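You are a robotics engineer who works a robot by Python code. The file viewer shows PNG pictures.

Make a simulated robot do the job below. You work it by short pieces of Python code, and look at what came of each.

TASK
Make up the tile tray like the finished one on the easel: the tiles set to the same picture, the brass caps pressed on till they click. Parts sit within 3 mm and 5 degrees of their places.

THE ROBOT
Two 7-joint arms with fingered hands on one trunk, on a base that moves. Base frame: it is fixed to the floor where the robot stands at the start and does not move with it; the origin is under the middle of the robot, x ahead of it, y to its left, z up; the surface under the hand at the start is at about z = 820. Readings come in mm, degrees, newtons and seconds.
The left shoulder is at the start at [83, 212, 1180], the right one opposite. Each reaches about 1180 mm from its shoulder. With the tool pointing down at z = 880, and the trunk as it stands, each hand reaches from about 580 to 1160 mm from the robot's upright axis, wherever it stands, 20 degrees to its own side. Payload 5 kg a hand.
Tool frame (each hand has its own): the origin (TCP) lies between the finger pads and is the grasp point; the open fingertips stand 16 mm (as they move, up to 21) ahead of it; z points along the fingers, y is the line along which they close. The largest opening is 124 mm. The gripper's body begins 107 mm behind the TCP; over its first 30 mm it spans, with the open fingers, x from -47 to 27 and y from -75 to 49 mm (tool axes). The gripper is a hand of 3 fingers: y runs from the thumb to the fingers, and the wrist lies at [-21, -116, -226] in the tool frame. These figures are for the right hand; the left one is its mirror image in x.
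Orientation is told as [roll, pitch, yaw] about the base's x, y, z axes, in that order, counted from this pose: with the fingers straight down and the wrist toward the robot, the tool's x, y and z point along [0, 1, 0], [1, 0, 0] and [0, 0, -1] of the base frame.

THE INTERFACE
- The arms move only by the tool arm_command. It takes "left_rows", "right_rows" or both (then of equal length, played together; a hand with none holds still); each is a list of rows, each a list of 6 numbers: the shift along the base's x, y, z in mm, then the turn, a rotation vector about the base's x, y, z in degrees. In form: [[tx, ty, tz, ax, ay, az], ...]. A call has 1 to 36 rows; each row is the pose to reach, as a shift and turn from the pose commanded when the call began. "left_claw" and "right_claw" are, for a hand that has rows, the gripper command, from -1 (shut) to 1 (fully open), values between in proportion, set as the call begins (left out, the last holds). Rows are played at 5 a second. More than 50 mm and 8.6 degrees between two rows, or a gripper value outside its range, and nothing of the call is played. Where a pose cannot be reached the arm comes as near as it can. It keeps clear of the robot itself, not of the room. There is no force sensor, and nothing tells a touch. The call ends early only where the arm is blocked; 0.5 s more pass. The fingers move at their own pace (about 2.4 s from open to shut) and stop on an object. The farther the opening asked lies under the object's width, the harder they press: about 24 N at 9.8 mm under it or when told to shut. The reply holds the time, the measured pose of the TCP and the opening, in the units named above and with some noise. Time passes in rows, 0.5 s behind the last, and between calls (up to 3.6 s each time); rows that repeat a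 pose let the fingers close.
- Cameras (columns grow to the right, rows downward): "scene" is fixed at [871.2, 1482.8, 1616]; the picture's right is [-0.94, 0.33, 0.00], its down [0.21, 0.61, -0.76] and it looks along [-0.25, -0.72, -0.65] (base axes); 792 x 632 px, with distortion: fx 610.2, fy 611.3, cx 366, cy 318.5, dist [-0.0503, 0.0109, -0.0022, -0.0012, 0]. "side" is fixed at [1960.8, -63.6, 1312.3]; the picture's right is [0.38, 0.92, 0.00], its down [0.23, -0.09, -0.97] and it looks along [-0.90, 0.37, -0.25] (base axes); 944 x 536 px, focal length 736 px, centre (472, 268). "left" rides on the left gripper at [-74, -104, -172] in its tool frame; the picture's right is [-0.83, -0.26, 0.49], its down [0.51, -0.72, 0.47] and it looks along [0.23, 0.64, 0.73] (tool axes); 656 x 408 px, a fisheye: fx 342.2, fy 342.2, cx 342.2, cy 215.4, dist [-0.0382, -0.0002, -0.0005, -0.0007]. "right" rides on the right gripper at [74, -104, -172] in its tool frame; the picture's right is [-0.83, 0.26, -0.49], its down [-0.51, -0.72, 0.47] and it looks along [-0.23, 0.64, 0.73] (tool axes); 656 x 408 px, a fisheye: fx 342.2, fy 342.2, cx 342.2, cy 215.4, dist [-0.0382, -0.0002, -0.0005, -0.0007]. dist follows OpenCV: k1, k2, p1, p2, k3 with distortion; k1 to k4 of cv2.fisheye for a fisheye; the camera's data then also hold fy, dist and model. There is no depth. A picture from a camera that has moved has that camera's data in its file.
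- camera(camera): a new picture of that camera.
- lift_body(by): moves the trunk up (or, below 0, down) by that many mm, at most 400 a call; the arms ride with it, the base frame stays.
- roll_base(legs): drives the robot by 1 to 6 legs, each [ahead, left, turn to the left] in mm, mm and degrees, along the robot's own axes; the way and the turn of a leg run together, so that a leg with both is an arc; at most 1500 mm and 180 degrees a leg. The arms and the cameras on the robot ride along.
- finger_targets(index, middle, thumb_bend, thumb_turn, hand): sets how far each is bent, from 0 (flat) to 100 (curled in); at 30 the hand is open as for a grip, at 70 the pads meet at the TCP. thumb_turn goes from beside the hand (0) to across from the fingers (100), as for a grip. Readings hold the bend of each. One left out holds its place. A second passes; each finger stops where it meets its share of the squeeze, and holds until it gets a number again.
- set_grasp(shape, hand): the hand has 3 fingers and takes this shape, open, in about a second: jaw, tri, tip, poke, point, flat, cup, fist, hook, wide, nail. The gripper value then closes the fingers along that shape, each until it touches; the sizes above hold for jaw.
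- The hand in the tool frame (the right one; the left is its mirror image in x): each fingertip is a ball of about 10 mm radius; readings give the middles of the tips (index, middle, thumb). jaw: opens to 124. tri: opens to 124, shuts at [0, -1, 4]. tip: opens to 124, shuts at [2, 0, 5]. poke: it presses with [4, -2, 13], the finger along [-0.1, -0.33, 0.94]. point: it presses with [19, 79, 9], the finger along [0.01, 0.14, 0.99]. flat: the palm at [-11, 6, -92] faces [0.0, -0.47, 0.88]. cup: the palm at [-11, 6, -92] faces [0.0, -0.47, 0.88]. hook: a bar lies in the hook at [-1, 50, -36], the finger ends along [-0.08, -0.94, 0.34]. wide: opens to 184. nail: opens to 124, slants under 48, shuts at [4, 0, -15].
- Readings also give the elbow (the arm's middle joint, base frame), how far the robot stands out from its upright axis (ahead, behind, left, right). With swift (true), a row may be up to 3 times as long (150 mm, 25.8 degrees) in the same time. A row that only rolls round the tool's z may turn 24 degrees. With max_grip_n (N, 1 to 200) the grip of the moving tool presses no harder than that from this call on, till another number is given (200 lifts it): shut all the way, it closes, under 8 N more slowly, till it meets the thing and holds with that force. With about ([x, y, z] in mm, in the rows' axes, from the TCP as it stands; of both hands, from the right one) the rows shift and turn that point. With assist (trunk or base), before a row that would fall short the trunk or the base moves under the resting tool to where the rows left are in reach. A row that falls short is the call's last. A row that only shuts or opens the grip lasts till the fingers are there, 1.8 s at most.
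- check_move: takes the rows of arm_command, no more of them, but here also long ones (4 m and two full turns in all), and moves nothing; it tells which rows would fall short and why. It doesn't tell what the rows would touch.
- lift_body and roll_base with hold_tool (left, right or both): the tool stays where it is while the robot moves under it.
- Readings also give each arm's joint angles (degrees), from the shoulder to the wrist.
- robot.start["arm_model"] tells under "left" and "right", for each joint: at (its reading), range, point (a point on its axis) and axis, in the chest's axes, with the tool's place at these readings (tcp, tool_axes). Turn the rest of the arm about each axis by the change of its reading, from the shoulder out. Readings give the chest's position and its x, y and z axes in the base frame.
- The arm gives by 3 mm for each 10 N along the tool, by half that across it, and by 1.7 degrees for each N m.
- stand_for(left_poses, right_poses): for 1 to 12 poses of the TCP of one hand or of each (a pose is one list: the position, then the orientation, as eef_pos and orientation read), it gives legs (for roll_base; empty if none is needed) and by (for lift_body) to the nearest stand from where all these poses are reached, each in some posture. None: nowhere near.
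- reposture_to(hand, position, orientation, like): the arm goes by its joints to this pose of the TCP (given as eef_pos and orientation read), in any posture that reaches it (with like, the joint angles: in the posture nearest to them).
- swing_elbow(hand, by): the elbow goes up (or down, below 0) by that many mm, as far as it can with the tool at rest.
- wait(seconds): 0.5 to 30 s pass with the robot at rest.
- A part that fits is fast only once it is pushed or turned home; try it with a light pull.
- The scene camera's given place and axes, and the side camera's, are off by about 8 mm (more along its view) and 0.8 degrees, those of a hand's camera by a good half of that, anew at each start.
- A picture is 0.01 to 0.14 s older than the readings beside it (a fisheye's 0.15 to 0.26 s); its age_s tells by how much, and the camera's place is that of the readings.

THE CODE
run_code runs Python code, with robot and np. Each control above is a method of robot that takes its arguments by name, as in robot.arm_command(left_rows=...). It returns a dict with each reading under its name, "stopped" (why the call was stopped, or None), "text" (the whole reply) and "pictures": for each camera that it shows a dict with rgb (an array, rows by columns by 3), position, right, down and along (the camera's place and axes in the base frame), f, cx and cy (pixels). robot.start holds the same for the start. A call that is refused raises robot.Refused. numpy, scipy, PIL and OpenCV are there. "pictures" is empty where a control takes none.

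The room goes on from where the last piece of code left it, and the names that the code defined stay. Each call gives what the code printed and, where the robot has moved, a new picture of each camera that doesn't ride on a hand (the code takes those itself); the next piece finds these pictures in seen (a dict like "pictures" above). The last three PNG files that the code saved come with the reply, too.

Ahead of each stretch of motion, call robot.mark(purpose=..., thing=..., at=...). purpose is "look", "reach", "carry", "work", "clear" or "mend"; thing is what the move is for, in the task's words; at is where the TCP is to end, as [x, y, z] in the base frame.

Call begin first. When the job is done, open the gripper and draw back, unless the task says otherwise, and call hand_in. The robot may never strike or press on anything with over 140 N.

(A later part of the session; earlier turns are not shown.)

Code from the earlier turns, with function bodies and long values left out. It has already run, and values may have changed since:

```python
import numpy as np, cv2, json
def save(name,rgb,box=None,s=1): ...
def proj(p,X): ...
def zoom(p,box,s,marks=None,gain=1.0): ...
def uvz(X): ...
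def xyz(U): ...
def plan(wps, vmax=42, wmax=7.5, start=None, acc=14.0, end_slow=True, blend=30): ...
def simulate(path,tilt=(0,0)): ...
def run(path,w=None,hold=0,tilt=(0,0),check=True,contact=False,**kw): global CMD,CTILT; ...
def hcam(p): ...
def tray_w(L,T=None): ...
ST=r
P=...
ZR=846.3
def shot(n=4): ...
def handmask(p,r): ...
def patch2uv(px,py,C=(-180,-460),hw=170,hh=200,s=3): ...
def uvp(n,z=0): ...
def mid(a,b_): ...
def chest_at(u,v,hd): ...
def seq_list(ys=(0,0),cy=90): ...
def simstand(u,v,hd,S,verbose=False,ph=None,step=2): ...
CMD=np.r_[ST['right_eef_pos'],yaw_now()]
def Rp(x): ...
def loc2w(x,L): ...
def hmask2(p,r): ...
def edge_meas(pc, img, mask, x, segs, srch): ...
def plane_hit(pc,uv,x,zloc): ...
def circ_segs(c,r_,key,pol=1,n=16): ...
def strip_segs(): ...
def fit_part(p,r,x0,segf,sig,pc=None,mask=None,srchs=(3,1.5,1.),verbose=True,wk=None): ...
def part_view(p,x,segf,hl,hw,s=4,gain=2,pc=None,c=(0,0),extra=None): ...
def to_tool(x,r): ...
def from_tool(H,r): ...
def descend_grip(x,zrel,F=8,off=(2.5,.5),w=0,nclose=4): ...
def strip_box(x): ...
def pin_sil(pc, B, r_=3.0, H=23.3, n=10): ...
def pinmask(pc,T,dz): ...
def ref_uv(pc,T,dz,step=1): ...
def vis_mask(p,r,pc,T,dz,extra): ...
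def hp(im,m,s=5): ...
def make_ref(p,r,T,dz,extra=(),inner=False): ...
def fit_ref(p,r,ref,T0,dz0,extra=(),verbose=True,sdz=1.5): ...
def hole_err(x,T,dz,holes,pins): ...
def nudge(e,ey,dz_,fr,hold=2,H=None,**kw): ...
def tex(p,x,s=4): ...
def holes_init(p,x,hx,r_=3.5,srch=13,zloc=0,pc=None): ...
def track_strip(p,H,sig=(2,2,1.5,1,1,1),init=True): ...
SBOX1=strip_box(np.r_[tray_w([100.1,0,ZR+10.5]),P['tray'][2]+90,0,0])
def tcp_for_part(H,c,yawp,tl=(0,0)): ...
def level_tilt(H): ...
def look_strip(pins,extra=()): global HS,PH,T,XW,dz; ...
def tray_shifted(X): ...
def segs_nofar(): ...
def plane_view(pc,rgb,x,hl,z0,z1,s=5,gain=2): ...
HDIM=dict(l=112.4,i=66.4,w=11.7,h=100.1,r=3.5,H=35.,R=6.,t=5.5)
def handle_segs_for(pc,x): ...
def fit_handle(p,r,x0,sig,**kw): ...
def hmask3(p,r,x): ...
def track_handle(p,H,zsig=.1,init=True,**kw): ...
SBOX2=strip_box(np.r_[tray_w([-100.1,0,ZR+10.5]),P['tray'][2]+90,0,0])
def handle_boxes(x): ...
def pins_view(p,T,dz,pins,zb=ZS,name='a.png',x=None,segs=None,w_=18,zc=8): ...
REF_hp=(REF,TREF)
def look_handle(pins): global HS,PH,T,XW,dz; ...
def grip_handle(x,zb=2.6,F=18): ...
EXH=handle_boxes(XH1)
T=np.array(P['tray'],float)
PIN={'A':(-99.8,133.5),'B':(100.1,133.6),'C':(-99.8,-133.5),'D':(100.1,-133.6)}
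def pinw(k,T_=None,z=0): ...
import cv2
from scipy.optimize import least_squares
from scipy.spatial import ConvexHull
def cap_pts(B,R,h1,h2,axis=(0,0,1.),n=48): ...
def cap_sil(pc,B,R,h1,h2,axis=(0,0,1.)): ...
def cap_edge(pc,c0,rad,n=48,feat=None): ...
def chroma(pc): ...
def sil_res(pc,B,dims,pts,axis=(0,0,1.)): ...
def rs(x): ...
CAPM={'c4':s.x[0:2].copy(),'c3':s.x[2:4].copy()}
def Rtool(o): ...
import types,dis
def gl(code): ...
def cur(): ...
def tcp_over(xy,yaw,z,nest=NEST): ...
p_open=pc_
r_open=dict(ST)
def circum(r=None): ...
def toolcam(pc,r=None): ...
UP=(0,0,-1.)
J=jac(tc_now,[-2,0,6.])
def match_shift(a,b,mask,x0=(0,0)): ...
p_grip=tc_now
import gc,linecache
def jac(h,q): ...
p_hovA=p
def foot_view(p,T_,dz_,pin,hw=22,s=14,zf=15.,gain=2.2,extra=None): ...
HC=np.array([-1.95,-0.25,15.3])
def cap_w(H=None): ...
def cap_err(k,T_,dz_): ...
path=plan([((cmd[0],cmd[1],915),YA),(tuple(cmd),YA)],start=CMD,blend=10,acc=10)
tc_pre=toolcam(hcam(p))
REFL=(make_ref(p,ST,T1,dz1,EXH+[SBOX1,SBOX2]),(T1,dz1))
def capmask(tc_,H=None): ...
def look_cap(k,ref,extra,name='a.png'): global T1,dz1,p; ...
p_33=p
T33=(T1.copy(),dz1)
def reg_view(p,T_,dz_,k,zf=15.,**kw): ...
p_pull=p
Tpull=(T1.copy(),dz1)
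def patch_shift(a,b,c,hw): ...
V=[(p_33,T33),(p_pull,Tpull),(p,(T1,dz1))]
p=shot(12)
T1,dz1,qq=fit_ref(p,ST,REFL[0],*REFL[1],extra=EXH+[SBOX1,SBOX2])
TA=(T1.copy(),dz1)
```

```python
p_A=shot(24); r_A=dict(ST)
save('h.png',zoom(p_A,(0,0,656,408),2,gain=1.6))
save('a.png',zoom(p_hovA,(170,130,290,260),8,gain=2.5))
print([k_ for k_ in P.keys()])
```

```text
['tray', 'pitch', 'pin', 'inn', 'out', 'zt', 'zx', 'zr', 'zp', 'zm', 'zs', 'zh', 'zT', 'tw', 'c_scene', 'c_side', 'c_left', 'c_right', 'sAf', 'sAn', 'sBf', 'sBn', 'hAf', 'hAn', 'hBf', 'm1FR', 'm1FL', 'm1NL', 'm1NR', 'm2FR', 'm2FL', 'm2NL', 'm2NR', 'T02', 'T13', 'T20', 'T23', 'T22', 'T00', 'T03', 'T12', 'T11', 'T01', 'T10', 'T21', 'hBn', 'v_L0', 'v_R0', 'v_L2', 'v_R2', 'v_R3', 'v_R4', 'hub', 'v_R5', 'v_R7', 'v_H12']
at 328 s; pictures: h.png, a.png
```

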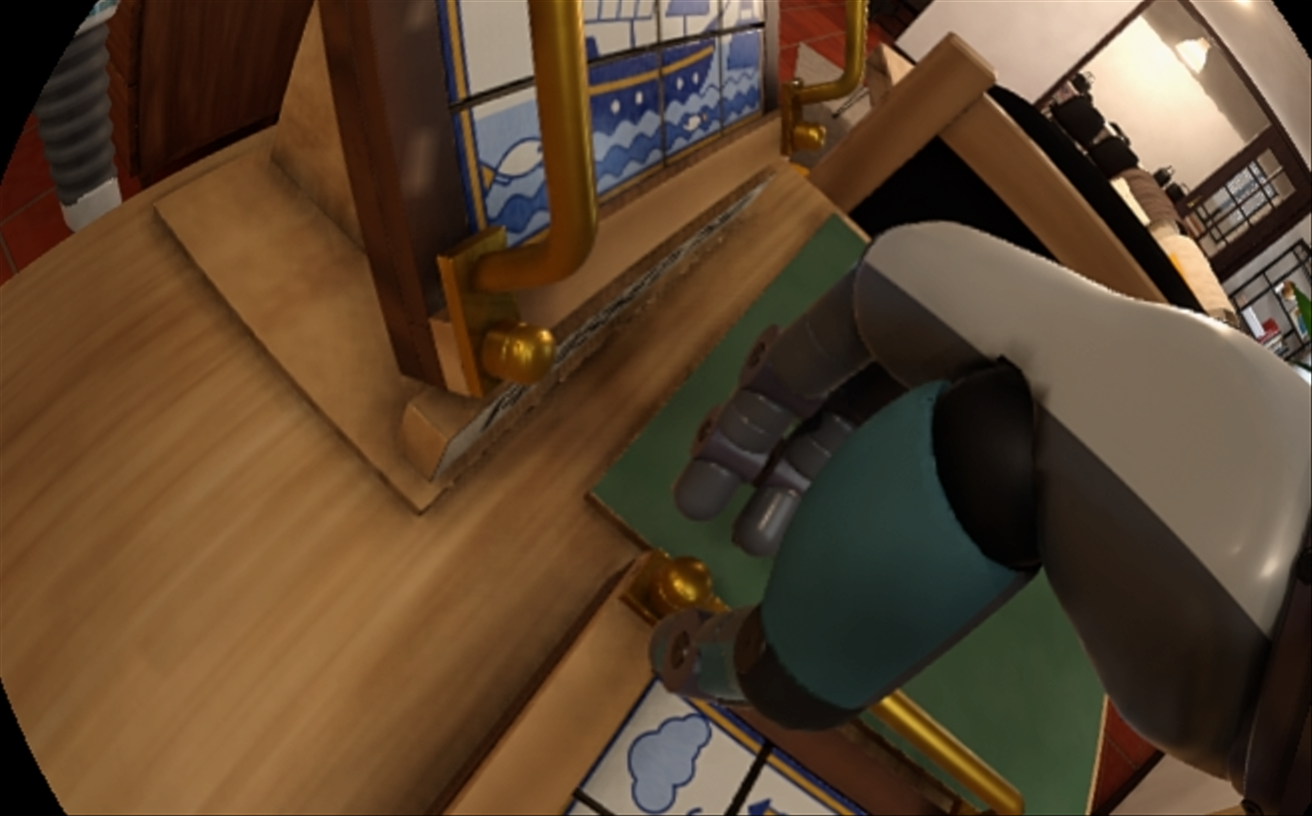

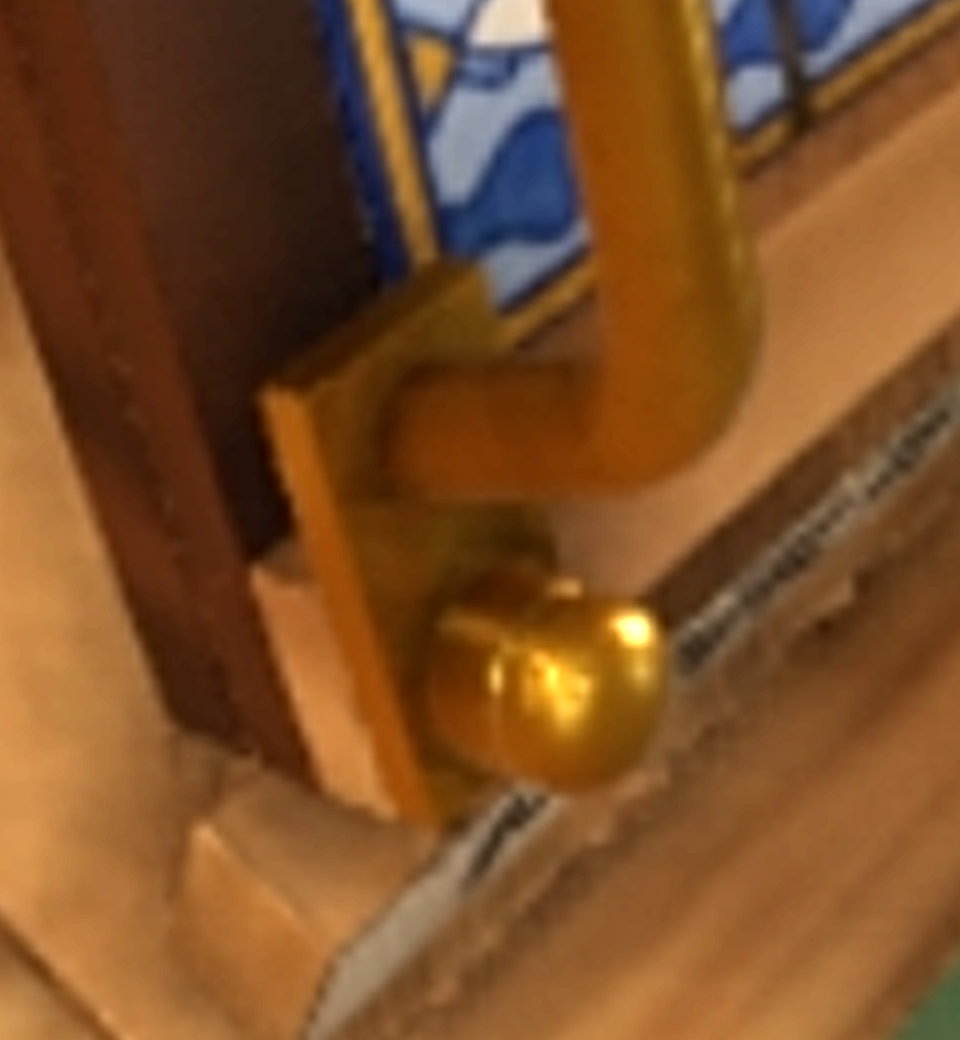

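```python
print(HDIM, P['pitch'],P['inn'],P['out'])
def gridzoom(p,box,s,gain=2.5,step=10,marks=None):
    im=zoom(p,box,s,gain=gain,marks=marks)
    for x in range(int(np.ceil(box[0]/step))*step,int(box[2]),step):
        cv2.line(im,(int((x-box[0])*s),0),(int((x-box[0])*s),8),(255,255,255),1); cv2.putText(im,str(x),(int((x-box[0])*s)+2,20),0,.4,(255,255,255),1)
    for y in range(int(np.ceil(box[1]/step))*step,int(box[3]),step):
        cv2.line(im,(0,int((y-box[1])*s)),(8,int((y-box[1])*s)),(255,255,255),1); cv2.putText(im,str(y),(10,int((y-box[1])*s)+4),0,.4,(255,255,255),1)
    return im
save('a.png',gridzoom(p_A,(200,105,300,205),10))
save('b.png',gridzoom(p_A,(210,0,440,130),5.5,gain=2.2))
```

```text
{'l': 112.3, 'i': 66.4, 'w': 11.7, 'h': 100.3, 'r': 3.6, 'H': 34.6, 'R': 5.9, 't': 5.5} [61.41] [ 90.45 121.83] [113.69 144.38]
at 328 s; pictures: a.png, b.png
```

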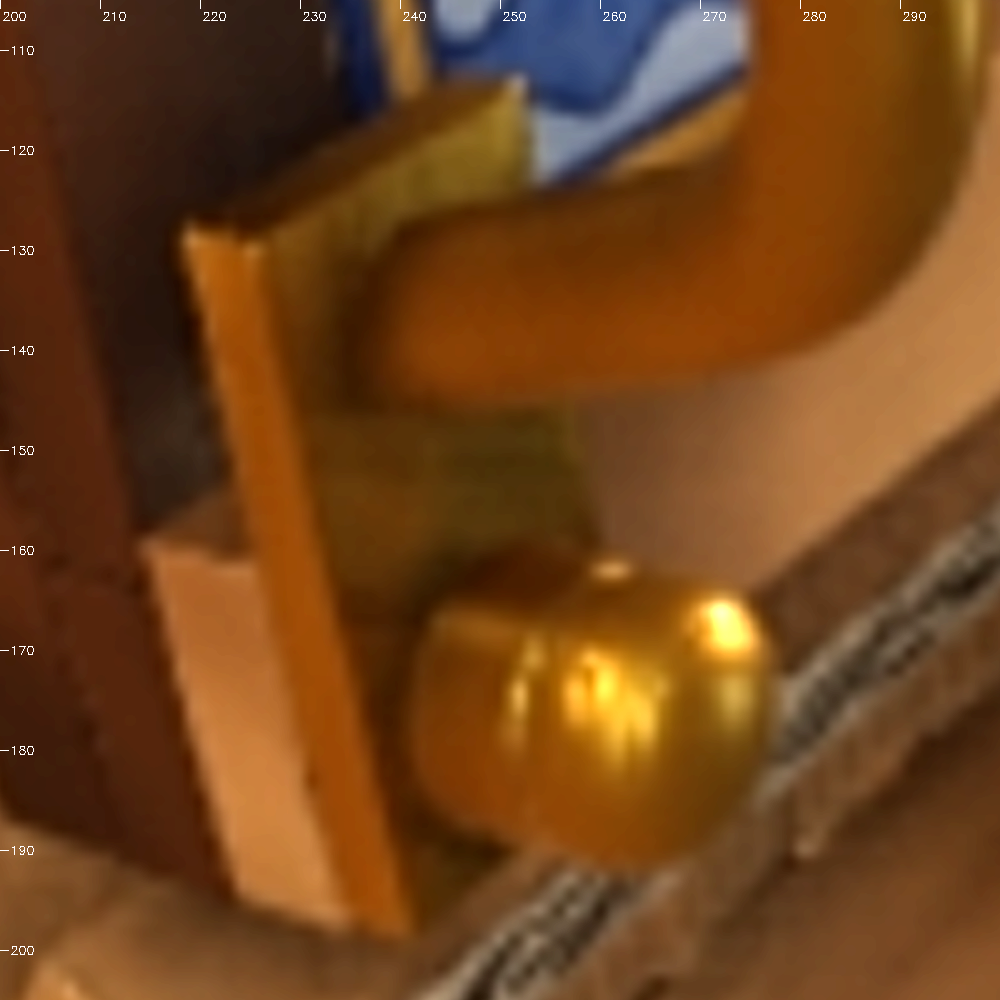

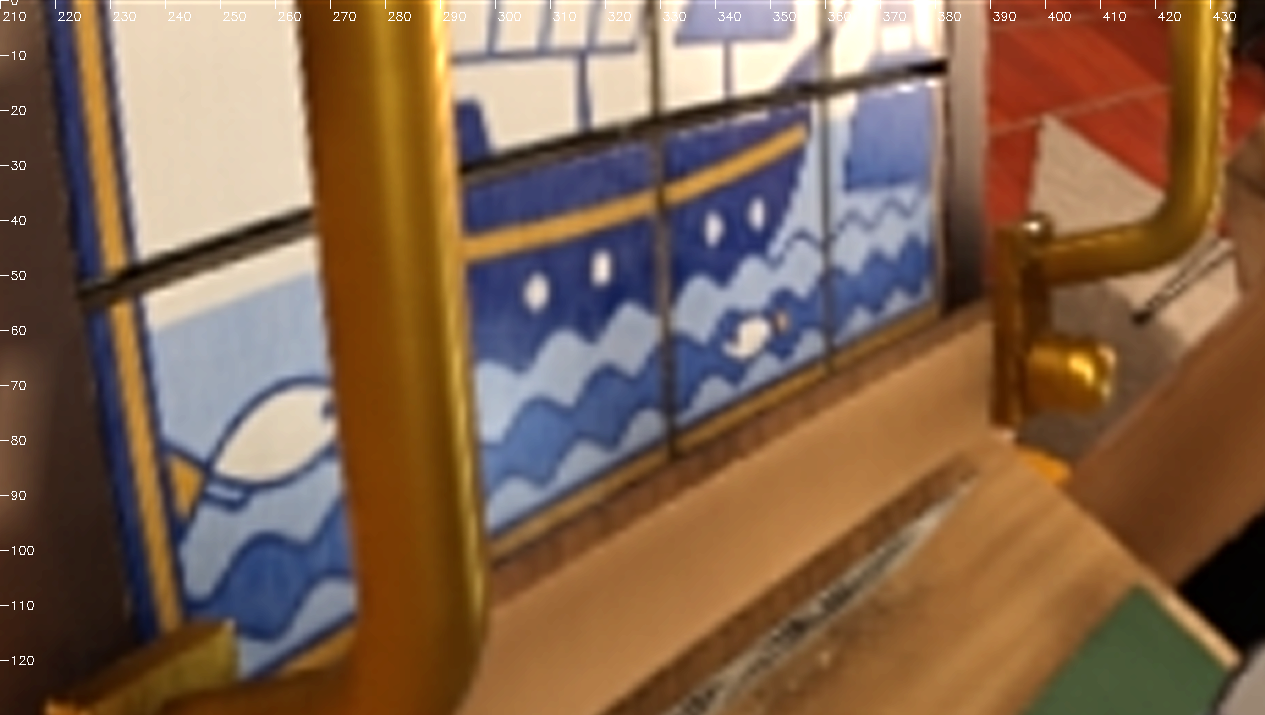

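```python
pcA=hcam(p_A)
EP=[((66.4,-145.3,15),(226.0,130.2),1),((66.4,-145.3,9.5),(218.3,128.0),.7),((66.4,-121.9,15),(252.0,113.0),1),((66.4,-121.9,9.5),(244.5,112.5),.5),((112.3,-145.3,15),(241.3,198.8),1),((112.3,-145.3,9.5),(235.0,197.3),.7),
    ((30.7,0,0),(329.3,23.0),.5),((30.7,61.4,0),(360.0,16.4),.5),((30.7,-121.8,0),(224.3,53.7),.4),((30.7,121.8,0),(382,12),.4),((112.3,121.9,15),(395.5,77.3),.5),((66.4,121.9,15),(395.0,42.5),.5)]
EL=np.array([e[0] for e in EP],float); EU=np.array([e[1] for e in EP]); EW=np.array([e[2] for e in EP])
x0=np.r_[np.ravel(xyz(np.array([-262,270,975.]))),20.87,55,0]
se=least_squares(lambda x:((proj(pcA,loc2w(x,EL))-EU)*EW[:,None]).ravel(),x0); XE=se.x
print(XE,np.round((proj(pcA,loc2w(XE,EL))-EU),1).tolist())
def acorn(D,n=48):
    Rb,hb,Rd,hc,c_=D; th=np.linspace(0,2*np.pi,n,endpoint=False); ring=np.c_[np.cos(th),np.sin(th),0*th]
    cyl=np.vstack([Rb*ring,Rb*ring+[0,0,hb]]); dome=np.vstack([Rd*np.cos(ph)*ring+[0,0,hc+c_*np.sin(ph)] for ph in np.linspace(-1.2,np.pi/2,24)])
    return cyl,dome
def hull_d(q,pts): eq=ConvexHull(q).equations; return (np.asarray(pts,float)@eq[:,:2].T+eq[:,2]).max(1)
dome_e=np.array([(277.8,173),(276.5,167.5),(273,163.8),(268,162.6),(276.5,180),(273.5,186),(269,190.3),(262,192),(256,191.2)])
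cyl_e=np.array([(253,158.7),(247,188.2),(251,189.3),(241.2,178),(241.7,171),(243.5,166),(247,161.8),(242,183),(244,186.3)])
def fe(v):
    cy,do=acorn((v[0],9,v[1],v[2],v[3])); o=np.array([100.1+v[4],-133.6+v[5],15])
    return np.r_[hull_d(proj(pcA,loc2w(XE,do+o)),dome_e),hull_d(proj(pcA,loc2w(XE,cy+o+[0,0,v[6]])),cyl_e),v[4]*.5,v[5]*3]
sf=least_squares(fe,[8.3,8.7,12,5.5,0,0,0]); print('Rb,Rd,hc,c,du,dv,gap',sf.x,np.round(sf.fun,1))
DA=(sf.x[0],9,*sf.x[1:4])
def outl(q): return q[ConvexHull(q).vertices]
cy,do=acorn(DA); o=np.array([100.1+sf.x[4],-133.6+sf.x[5],15])
F_=np.array([(a_,b_,15) for a_ in np.linspace(66.4,112.3,16) for b_ in (-145.3,-121.9)])
im1=zoom(pcA,(215,140,290,210),8,gain=2.5,marks=np.vstack([outl(proj(pcA,loc2w(XE,do+o))),outl(proj(pcA,loc2w(XE,cy+o)))[::2],proj(pcA,loc2w(XE,F_))]))
B=np.array([*PIN['A'],ZR+TA[1]+15])
im2=zoom(pcA,(300,255,375,325),8,gain=2.5,marks=np.vstack([outl(proj(pcA,tray_w(do+B,TA[0]))),outl(proj(pcA,tray_w(cy+B,TA[0])))[::2]]))
save('a.png',np.hstack([im1,im2]))
```

```text
[313.46 771.38 968.01  21.71  53.35  -0.05] [[-1.1, -0.4], [-0.2, 0.7], [0.6, 0.0], [1.2, -0.3], [0.2, 0.1], [0.0, -0.5], [0.4, 0.0], [0.2, -0.1], [0.6, 1.5], [0.2, 0.1], [-1.1, 0.7], [-0.2, -0.8]]
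Rb,Rd,hc,c,du,dv,gap [ 9.14  9.26 10.45  8.09  0.8  -0.02  1.  ] [ 0.4  1.   0.5 -1.  -0.5 -0.5 -0.2 -0.2  0.5 -0.2  0.1  0.  -0.2  0.1  0.2 -0.2  0.   0.1  0.4 -0.1]
at 328 s; pictures: a.png
```

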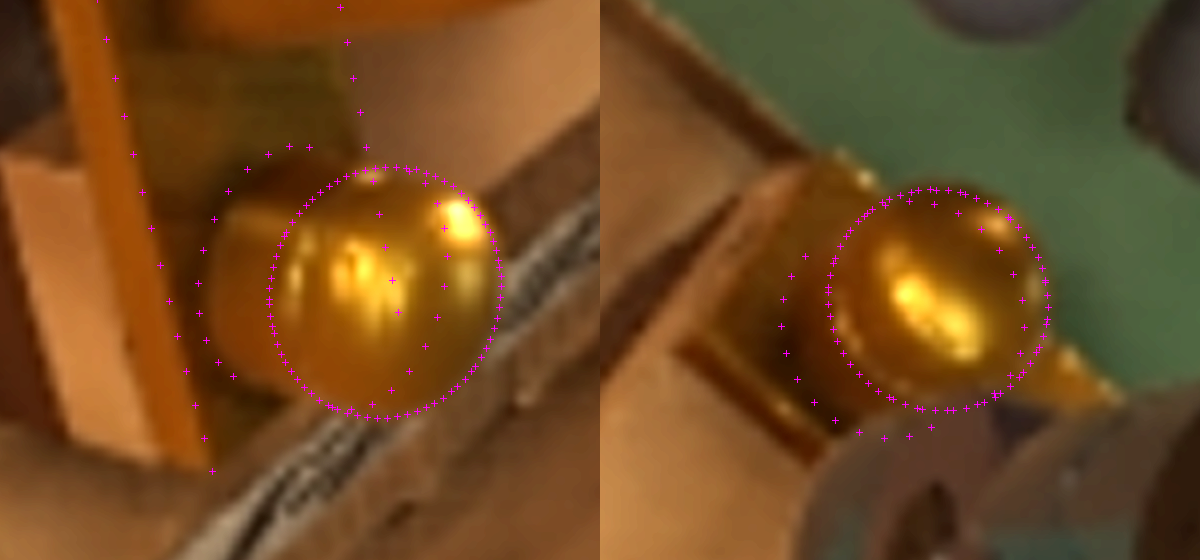

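```python
NEST=np.array([-2.2,0.0])
def go_cap(xy,yaw,name,vias=(),z0=942):
    goal=tcp_over(xy,yaw,844.8,nest=NEST)
    robot.mark(purpose='reach',thing=name,at=[float(a_) for a_ in goal])
    wp=[((CMD[0],CMD[1],z0),CMD[3])]+[(tuple(np.ravel(xyz(np.array([u_,v_,z0],float)))),y_) for u_,v_,y_ in vias]+[((goal[0],goal[1],905),yaw),(tuple(goal),yaw)]
    path=plan(wp,start=CMD,blend=25,vmax=42,acc=13)
    S=np.array(simulate(path)); print(np.round(np.c_[uvz(path[:,:3]),path[:,3],S[:,:2]],0).tolist())
    assert S[:,0].min()>35 and S[:,1].min()>12
    return path
def see_open(xy):
    global p_open,r_open
    p_open=shot(8); r_open=dict(ST); tc_=toolcam(hcam(p_open))
    H_=to_tool(np.r_[xy,829.7,0,0,0],ST)[0]; print('   expected in tool',H_)
    q=np.ravel(proj(tc_,H_-[0,0,9])); E=cap_edge(tc_,q,16.,feat=chroma(tc_))
    s_=least_squares(lambda x:np.r_[sil_res(tc_,[x[0],x[1],H_[2]],(x[2],11.5,6),E[:,:2],axis=UP),(x[2]-9.3)*3],[H_[0],H_[1],9.3],loss='soft_l1',f_scale=.3)
    print('   seen in tool',s_.x,'sd %.2f'%np.median(np.abs(s_.fun)))
    sl,_=cap_sil(tc_,[*s_.x[:2],H_[2]],9.,11.5,6,axis=UP)
    save('a.png',zoom(tc_,(300,235,410,345),7,gain=3,marks=sl))
    return np.r_[s_.x[:2],H_[2]]
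path=go_cap(CAPM['c3'],80,'brass cap 2',vias=[(-92,-20,98)])
r=run(path,hold=2)
Ho=see_open(CAPM['c3'])
```

```text
Traceback (most recent call last):
  File "code187", line 20, in <module>
    path=go_cap(CAPM['c3'],80,'brass cap 2',vias=[(-92,-20,98)])
  File "code187", line 7, in go_cap
    S=np.array(simulate(path)); print(np.round(np.c_[uvz(path[:,:3]),path[:,3],S[:,:2]],0).tolist())
               ~~~~~~~~^^^^^^
  File "code24", line 33, in simulate
    F=aik('right',w[:3],Rt_(w[3],tilt),c1,R1,[ph])
  File "code13", line 12, in aik
    q4=np.interp(-d,-_d4,_q4); w0=UE+Ry(-q4)@EW; w0/=np.linalg.norm(w0)
                                     ~~~~~~~^~~
ValueError: matmul: Input operand 1 has a mismatch in its core dimension 0, with gufunc signature (n?,k),(k,m?)->(n?,m?) (size 12 is different from 3)
at 328 s; pictures: none, as the robot has not moved
```

```python
def _check():
    import re
    newn=set()
    for i in range(153,200):
        s=''.join(linecache.getlines('code%d'%i))
        if not s: continue
        try: co=compile(s,'x','exec')
        except Exception: continue
        newn|={i_.argval for i_ in dis.get_instructions(co) if i_.opname=='STORE_NAME'}
    for n_,f_ in list(globals().items()):
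        if isinstance(f_,types.FunctionType) and re.fullmatch(r'code\d+',f_.__code__.co_filename) and int(f_.__code__.co_filename[4:])<153:
            u_=gl(f_.__code__)&newn-{'Rtool','jac','cv2','least_squares','inspect','np'}
            if u_: print(n_,f_.__code__.co_filename,u_)
_check()
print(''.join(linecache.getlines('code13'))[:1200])
```

```text
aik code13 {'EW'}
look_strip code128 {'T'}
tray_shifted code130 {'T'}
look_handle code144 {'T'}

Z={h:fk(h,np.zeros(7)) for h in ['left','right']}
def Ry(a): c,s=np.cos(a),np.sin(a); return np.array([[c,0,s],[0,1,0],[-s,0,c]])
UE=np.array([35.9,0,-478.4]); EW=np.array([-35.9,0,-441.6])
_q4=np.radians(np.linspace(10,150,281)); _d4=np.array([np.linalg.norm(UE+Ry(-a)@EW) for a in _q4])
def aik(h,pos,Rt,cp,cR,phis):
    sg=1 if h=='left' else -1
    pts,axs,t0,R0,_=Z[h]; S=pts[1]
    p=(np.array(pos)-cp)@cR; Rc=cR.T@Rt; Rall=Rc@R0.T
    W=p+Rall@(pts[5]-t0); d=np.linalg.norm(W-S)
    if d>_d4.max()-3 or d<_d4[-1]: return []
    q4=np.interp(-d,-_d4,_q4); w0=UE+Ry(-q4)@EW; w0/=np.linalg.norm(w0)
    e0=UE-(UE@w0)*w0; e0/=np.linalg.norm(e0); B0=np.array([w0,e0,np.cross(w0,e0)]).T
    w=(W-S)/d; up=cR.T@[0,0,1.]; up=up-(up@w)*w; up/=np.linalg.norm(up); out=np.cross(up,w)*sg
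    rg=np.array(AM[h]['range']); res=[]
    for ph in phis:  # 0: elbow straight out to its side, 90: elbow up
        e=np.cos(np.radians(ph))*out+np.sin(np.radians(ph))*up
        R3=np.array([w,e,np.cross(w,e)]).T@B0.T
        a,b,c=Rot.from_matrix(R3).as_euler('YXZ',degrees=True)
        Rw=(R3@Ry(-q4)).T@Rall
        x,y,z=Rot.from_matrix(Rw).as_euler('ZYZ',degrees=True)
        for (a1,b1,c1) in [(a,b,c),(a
at 328 s; pictures: none, as the robot has not moved
```

```python
EW=np.array([-35.9,0,-441.6])
path=go_cap(CAPM['c3'],80,'brass cap 2',vias=[(-92,-20,98)])
r=run(path,hold=2)
Ho=see_open(CAPM['c3'])
```

```text
sim rows 22 min-norm: clr 53 mar 34 sw -16..25 end 25 err 0.0002 | fixed swivel: clr 53 mar 34
[[-103.0, 134.0, 901.0, 105.0, 55.0, 48.0], [-103.0, 134.0, 921.0, 105.0, 58.0, 48.0], [-102.0, 114.0, 942.0, 104.0, 53.0, 50.0], [-99.0, 74.0, 942.0, 102.0, 55.0, 51.0], [-96.0, 34.0, 942.0, 100.0, 72.0, 50.0], [-94.0, -6.0, 942.0, 99.0, 100.0, 49.0], [-105.0, -44.0, 940.0, 97.0, 126.0, 47.0], [-124.0, -79.0, 937.0, 96.0, 151.0, 44.0], [-142.0, -114.0, 934.0, 94.0, 177.0, 41.0], [-161.0, -149.0, 931.0, 93.0, 204.0, 39.0], [-180.0, -184.0, 928.0, 91.0, 235.0, 37.0], [-199.0, -220.0, 925.0, 90.0, 268.0, 35.0], [-218.0, -255.0, 922.0, 88.0, 302.0, 35.0], [-236.0, -290.0, 919.0, 87.0, 337.0, 34.0], [-255.0, -325.0, 916.0, 85.0, 372.0, 34.0], [-274.0, -360.0, 913.0, 84.0, 408.0, 35.0], [-293.0, -395.0, 910.0, 82.0, 445.0, 36.0], [-311.0, -430.0, 907.0, 81.0, 479.0, 37.0], [-322.0, -451.0, 886.0, 80.0, 499.0, 38.0], [-323.0, -451.0, 863.0, 80.0, 500.0, 38.0], [-323.0, -451.0, 849.0, 80.0, 500.0, 38.0], [-323.0, -451.0, 845.0, 80.0, 500.0, 38.0]]
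t 332.7 stopped None | right [521.5, 79.1, 846.1] [0.0, 0.0, 100.7] w 33.7 uv [-322.29 -451.21] q [ 48.3  87.3 -74.9 101.5 126.2 -48.1 -95. ] sw 25 clr 500
   err [0.22 0.06 1.3 ] yaw err -0.17 tips [[9.5, 26.5, 4.9], [-16.6, 25.0, 3.6], [1.1, -26.5, 3.0]] chest z 1372.5
   expected in tool [-1.98 -0.01 16.4 ]
   seen in tool [-2.3   0.36  9.43] sd 0.46
at 333 s; pictures: scene, side, a.png
```

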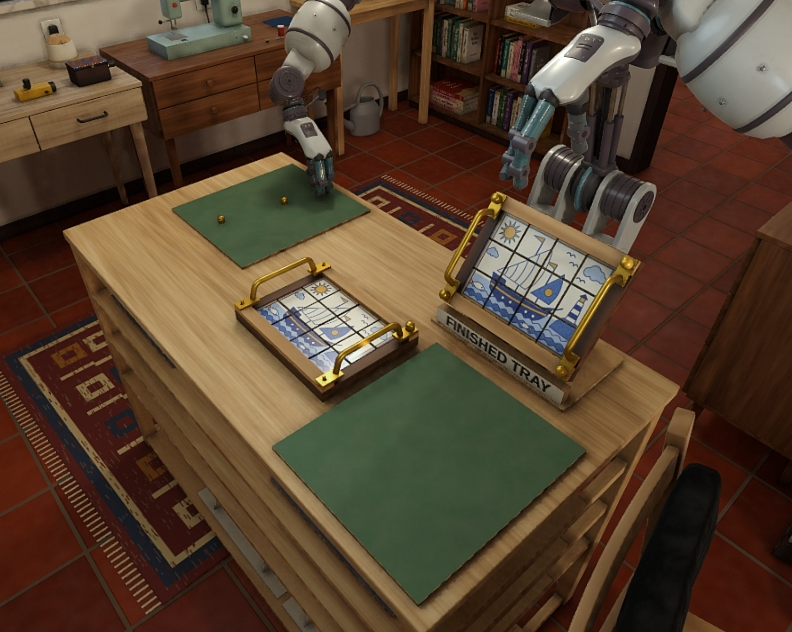

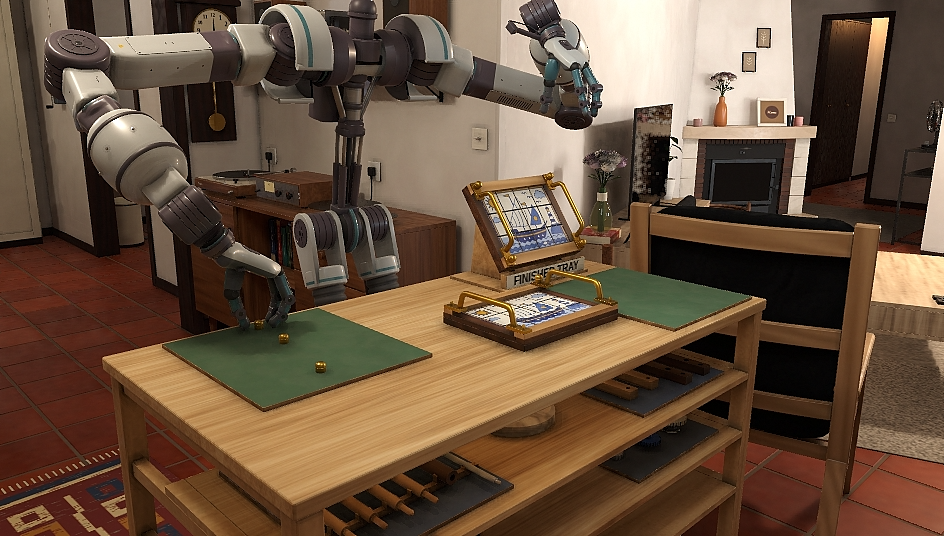

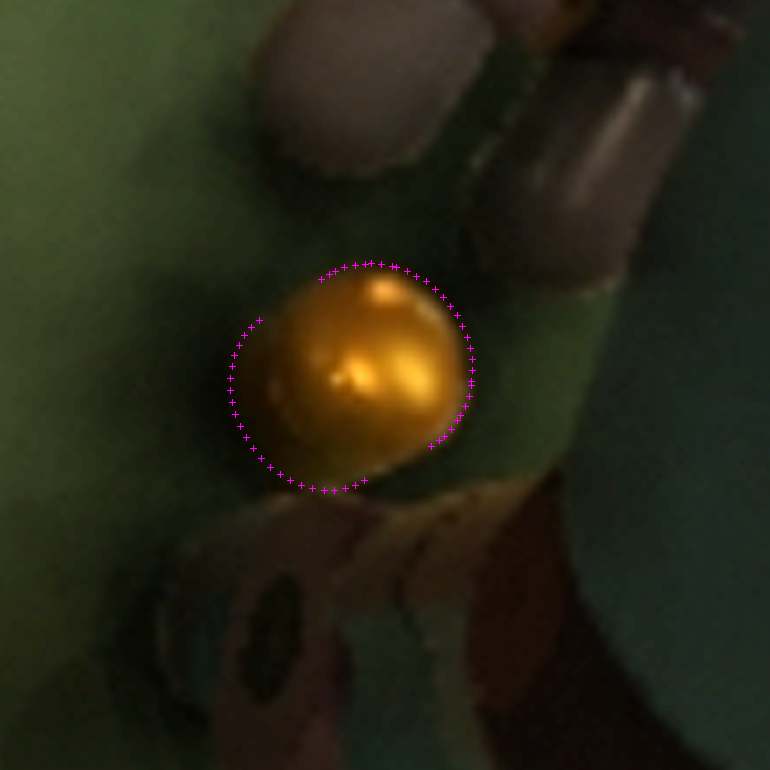

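```python
tcA_pre=tc_pre; HCA=HC.copy()
def grip_cap(dz_=-.7):
    global p_g
    tg=np.array(CMD,float); tg[2]+=dz_
    run(np.array([tg]*4),w=0,contact=True,check=False,max_grip_n=8)
    p_g=shot(8); tc_=toolcam(hcam(p_g)); print('  ',circum())
    sh,sd=match_shift(p_grip['rgb'],tc_['rgb'],capmask(p_grip)); print('   vs first grip px',sh,'sd %.1f'%sd,'mm',np.linalg.solve(J[:,:2],sh[:2]))
    save('a.png',np.hstack([zoom(p_grip,(315,250,385,320),8,gain=3),zoom(tc_,(315,250,385,320),8,gain=3)]))
grip_cap()
```

```text
t 334.0 stopped None | right [520.5, 78.9, 843.3] [0.0, 0.0, 100.7] w 10.0 uv [-323.29 -451.04] q [ 48.3  87.3 -74.9 101.5 126.2 -48.1 -95.1] sw 25 clr 500
   err [-0.78 -0.14 -0.8 ] yaw err -0.17 tips [[7.7, 14.3, 4.9], [-15.9, 11.2, 5.1], [-0.3, -18.6, 4.5]] chest z 1372.5
   (array([-2.34, -0.68]), np.float64(18.032875234800514))
   vs first grip px [1.87 0.28 0.95] sd 8.1 mm [-1.29  0.47]
at 334 s; pictures: scene, side, a.png
```

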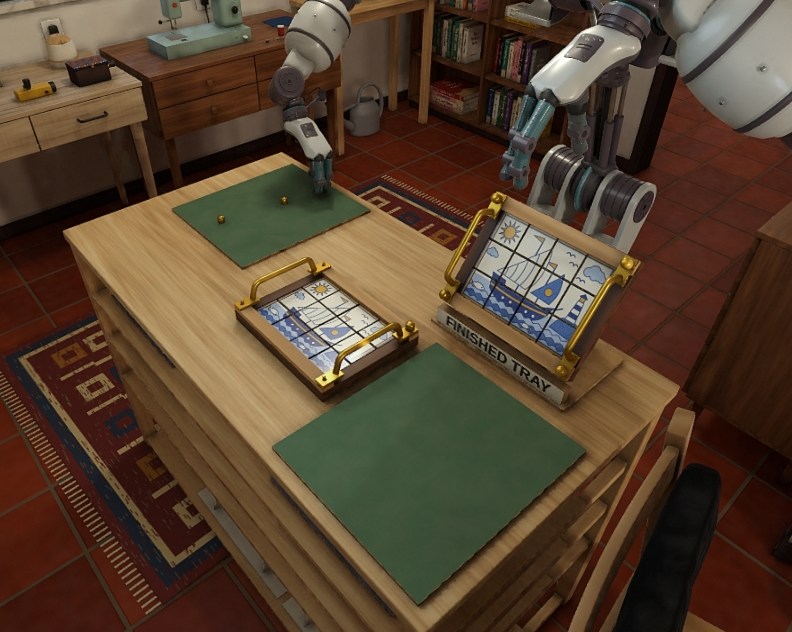

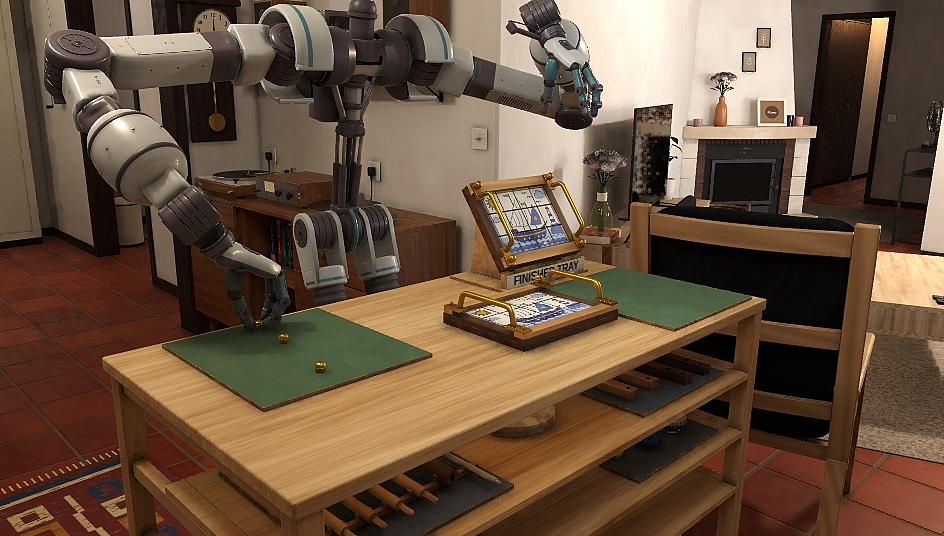

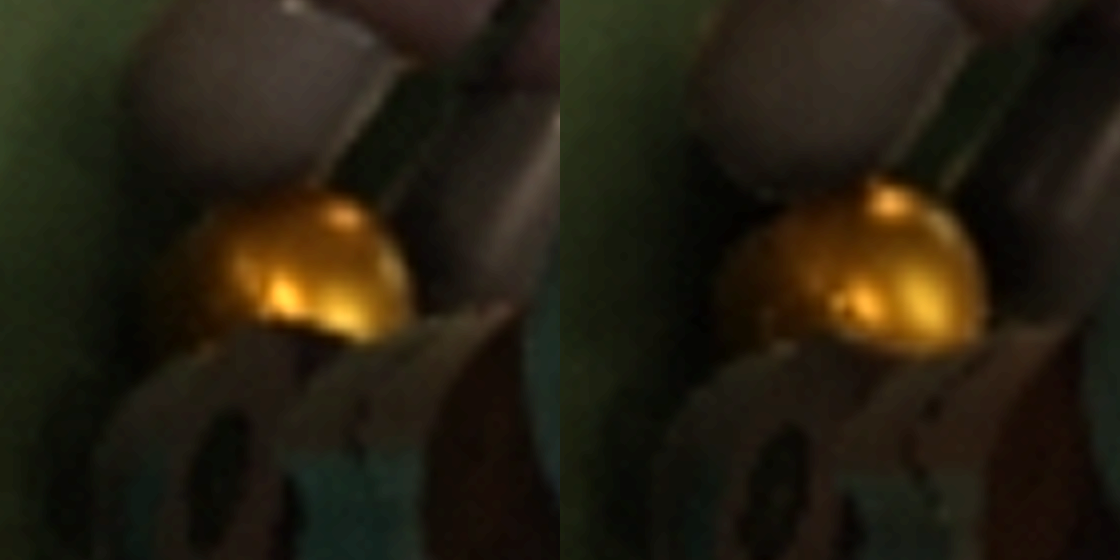

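```python
def go_pin(k,yaw,name,T_,dz_,vias=(),H=None,z0=942,above=14.5):
    H=HC if H is None else H
    goal=tcp_over(pinw(k,T_),yaw,ZR+dz_+15+above+H[2],nest=H[:2])
    robot.mark(purpose='carry',thing=name,at=[float(goal[0]),float(goal[1]),float(goal[2]-above)])
    wp=[((CMD[0],CMD[1],915),CMD[3])]+[(tuple(np.ravel(xyz(np.array([u_,v_,z0],float)))),y_) for u_,v_,y_ in vias]+[((goal[0],goal[1],z0),yaw),(tuple(goal),yaw)]
    path=plan(wp,start=CMD,blend=22,vmax=40,acc=10)
    S=np.array(simulate(path)); print(np.round(np.c_[uvz(path[:,:3]),path[:,3],S[:,:2]],0).tolist())
    assert S[:,0].min()>35 and S[:,1].min()>12
    return path
def cap_box(k,T_=None):
    return tray_w(np.array([(PIN[k][0]+i,PIN[k][1]+j,ZR+z_) for i in (-10,10) for j in (-10,10) for z_ in (15,37)],float),T if T_ is None else T_)
def fit_held(p,H0,show_=True):
    # outline of the held cap: dome arc and base arc, with the height in the hand kept
    tc_=toolcam(hcam(p)); cy,do=acorn((8.5,9,8.9,11.3,6.5))
    f_=lambda H:np.vstack([outl(proj(tc_,H+do*[1,1,-1])),outl(proj(tc_,H+cy*[1,1,-1]))])
    return tc_,f_
HC=np.array([-2.3,-0.4,14.8])
path=go_pin('B',78,'brass cap 2',np.array([660.0,614.8,20.87]),2.0,vias=[(-150,-215,79)])
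r=run(path,hold=2); print(circum())
p=shot(8)
EXB=EXH+[SBOX1,SBOX2,cap_box('A')]
T1,dz1,qq=fit_ref(p,ST,REF_hp[0],*REF_hp[1],extra=EXB)
e_,h_=cap_err('B',T1,dz1)
save('b.png',foot_view(p,T1,dz1,PIN['B'],hw=40,s=10))
tc_=toolcam(hcam(p)); bx=(315,250,385,320)
save('a.png',np.hstack([zoom(tcA_pre,bx,8,gain=2.5,marks=cap_sil(tcA_pre,HCA,8.5,11,6,axis=UP)[0][::3]),zoom(tc_,bx,8,gain=2.5,marks=cap_sil(tc_,HC,8.5,11,6,axis=UP)[0][::3])]))
```

```text
sim rows 26 min-norm: clr 185 mar 35 sw -21..24 end -21 err 0.0001 | fixed swivel: clr 185 mar 2
[[-323.0, -451.0, 850.0, 80.0, 500.0, 38.0], [-323.0, -451.0, 865.0, 80.0, 500.0, 38.0], [-323.0, -451.0, 890.0, 80.0, 499.0, 38.0], [-312.0, -437.0, 916.0, 80.0, 486.0, 37.0], [-290.0, -406.0, 920.0, 80.0, 455.0, 36.0], [-267.0, -376.0, 924.0, 80.0, 423.0, 35.0], [-245.0, -345.0, 927.0, 80.0, 391.0, 35.0], [-222.0, -314.0, 931.0, 79.0, 361.0, 35.0], [-200.0, -283.0, 934.0, 79.0, 332.0, 36.0], [-177.0, -252.0, 938.0, 79.0, 304.0, 37.0], [-155.0, -221.0, 941.0, 79.0, 279.0, 38.0], [-132.0, -190.0, 942.0, 79.0, 255.0, 40.0], [-110.0, -159.0, 942.0, 79.0, 234.0, 42.0], [-88.0, -127.0, 942.0, 79.0, 213.0, 45.0], [-66.0, -96.0, 942.0, 79.0, 198.0, 48.0], [-44.0, -64.0, 942.0, 79.0, 188.0, 51.0], [-22.0, -33.0, 942.0, 78.0, 185.0, 55.0], [0.0, -1.0, 942.0, 78.0, 190.0, 56.0], [22.0, 30.0, 942.0, 78.0, 200.0, 53.0], [44.0, 61.0, 942.0, 78.0, 216.0, 48.0], [66.0, 93.0, 942.0, 78.0, 228.0, 43.0], [86.0, 120.0, 942.0, 78.0, 230.0, 39.0], [96.0, 134.0, 925.0, 78.0, 223.0, 36.0], [96.0, 134.0, 906.0, 78.0, 213.0, 35.0], [96.0, 134.0, 896.0, 78.0, 207.0, 35.0], [96.0, 134.0, 893.0, 78.0, 206.0, 35.0]]
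t 339.9 stopped None | right [704.1, 772.2, 893.8] [-0.1, 0.0, 98.9] w 8.3 uv [ 95.23 131.38] q [ 75.5  12.2 -75.3  55.2  92.4 -56.5 -48.5] sw -19 clr 207
   err [ 0.5  -3.14  1.2 ] yaw err 0.03 tips [[8.4, 13.3, 5.0], [-15.6, 10.2, 4.9], [0.5, -17.6, 2.7]] chest z 1371.7
(array([-2.02, -0.5 ]), np.float64(17.28806083166157))
   ref fit d [ 0.4  -0.67  0.03 -2.03] corr 0.958 area 10138 sd [0.1  0.07 0.06 0.2 ]
   >> cap off pin [-0.78 -1.74] base above foot 17.2
at 340 s; pictures: scene, side, b.png, a.png
```

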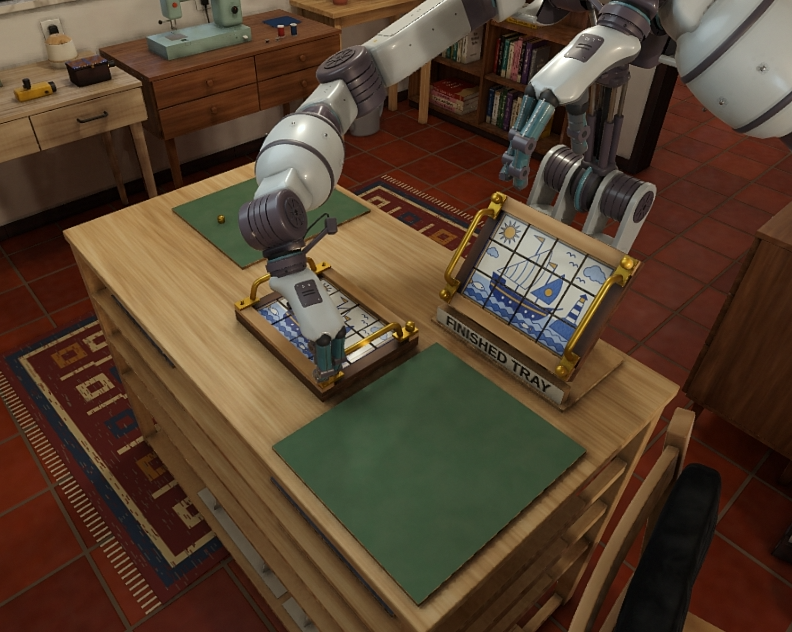

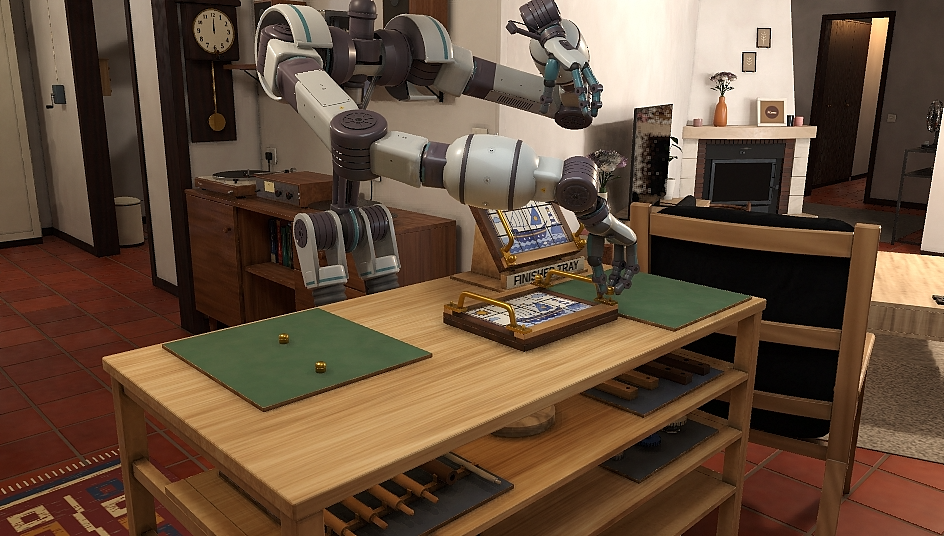

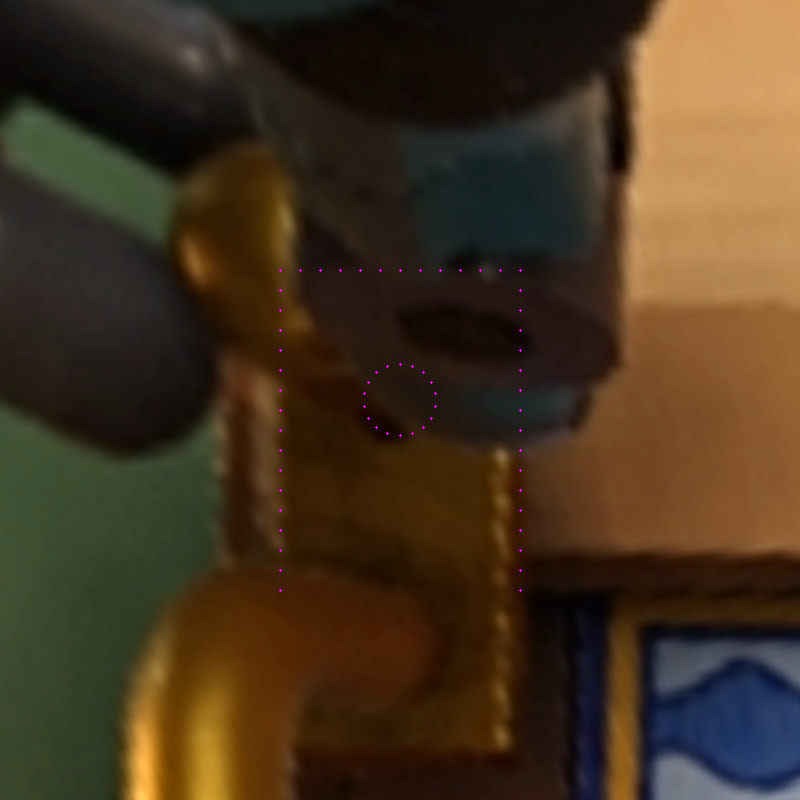

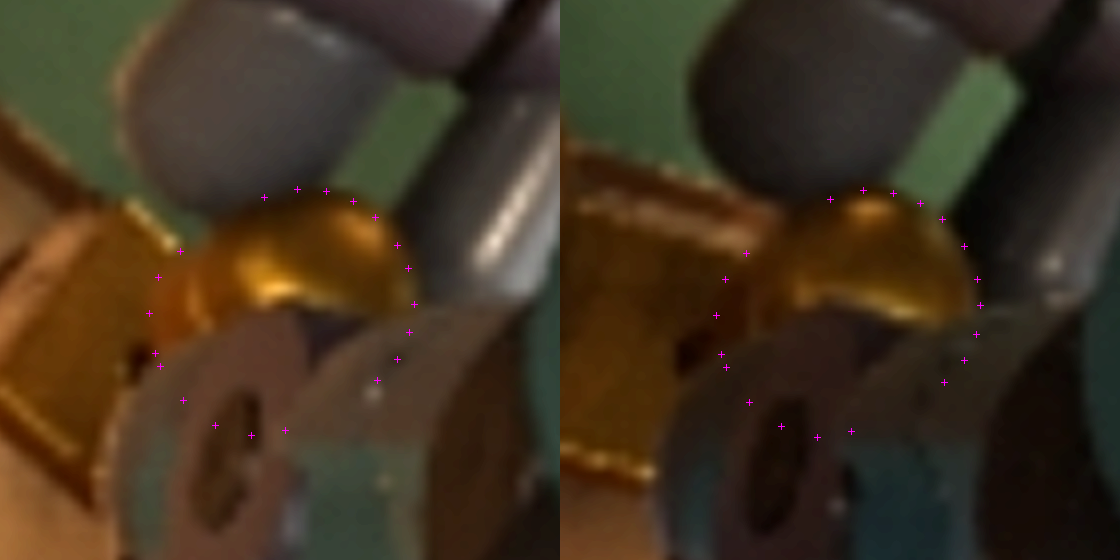

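```python
HC=np.array([-2.25,-0.2,14.8])
p_pre=p; tc_pre=toolcam(hcam(p))
REFL=(make_ref(p,ST,T1,dz1,EXB),(T1.copy(),dz1))
e_,h_=cap_err('B',T1,dz1)
r=nudge(e_*.85,0,12.3-h_,((.5,.25),(.9,.7),(1,1)))
e_,h_=look_cap('B',REFL,EXB)
```

```text
>> cap off pin [-0.79 -1.53] base above foot 17.2
t 341.1 stopped None | right [705.0, 776.6, 890.1] [-0.1, 0.0, 98.9] w 8.3 uv [ 97.64 135.17] q [ 75.3  11.7 -75.2  54.3  92.4 -56.4 -49.1] sw -19 clr 205
   err [ 1.24 -0.19  2.43] yaw err 0.03 tips [[8.4, 13.3, 5.0], [-15.6, 10.2, 4.9], [0.3, -17.5, 3.1]] chest z 1371.7
   ref fit d [0.24 2.8  0.01 1.07] corr 0.986 area 13587 sd [0.07 0.05 0.04 0.14]
   cap shift in hand px [ 0.07 -0.02  1.03] sd 1.7 (1 mm up in the hand = [ 0.82 -0.48] ) (array([-2.03, -0.42]), np.float64(17.235154349503897))
   >> cap off pin [ 0.43 -0.29] base above foot 12.5
at 341 s; pictures: scene, side, a.png
```

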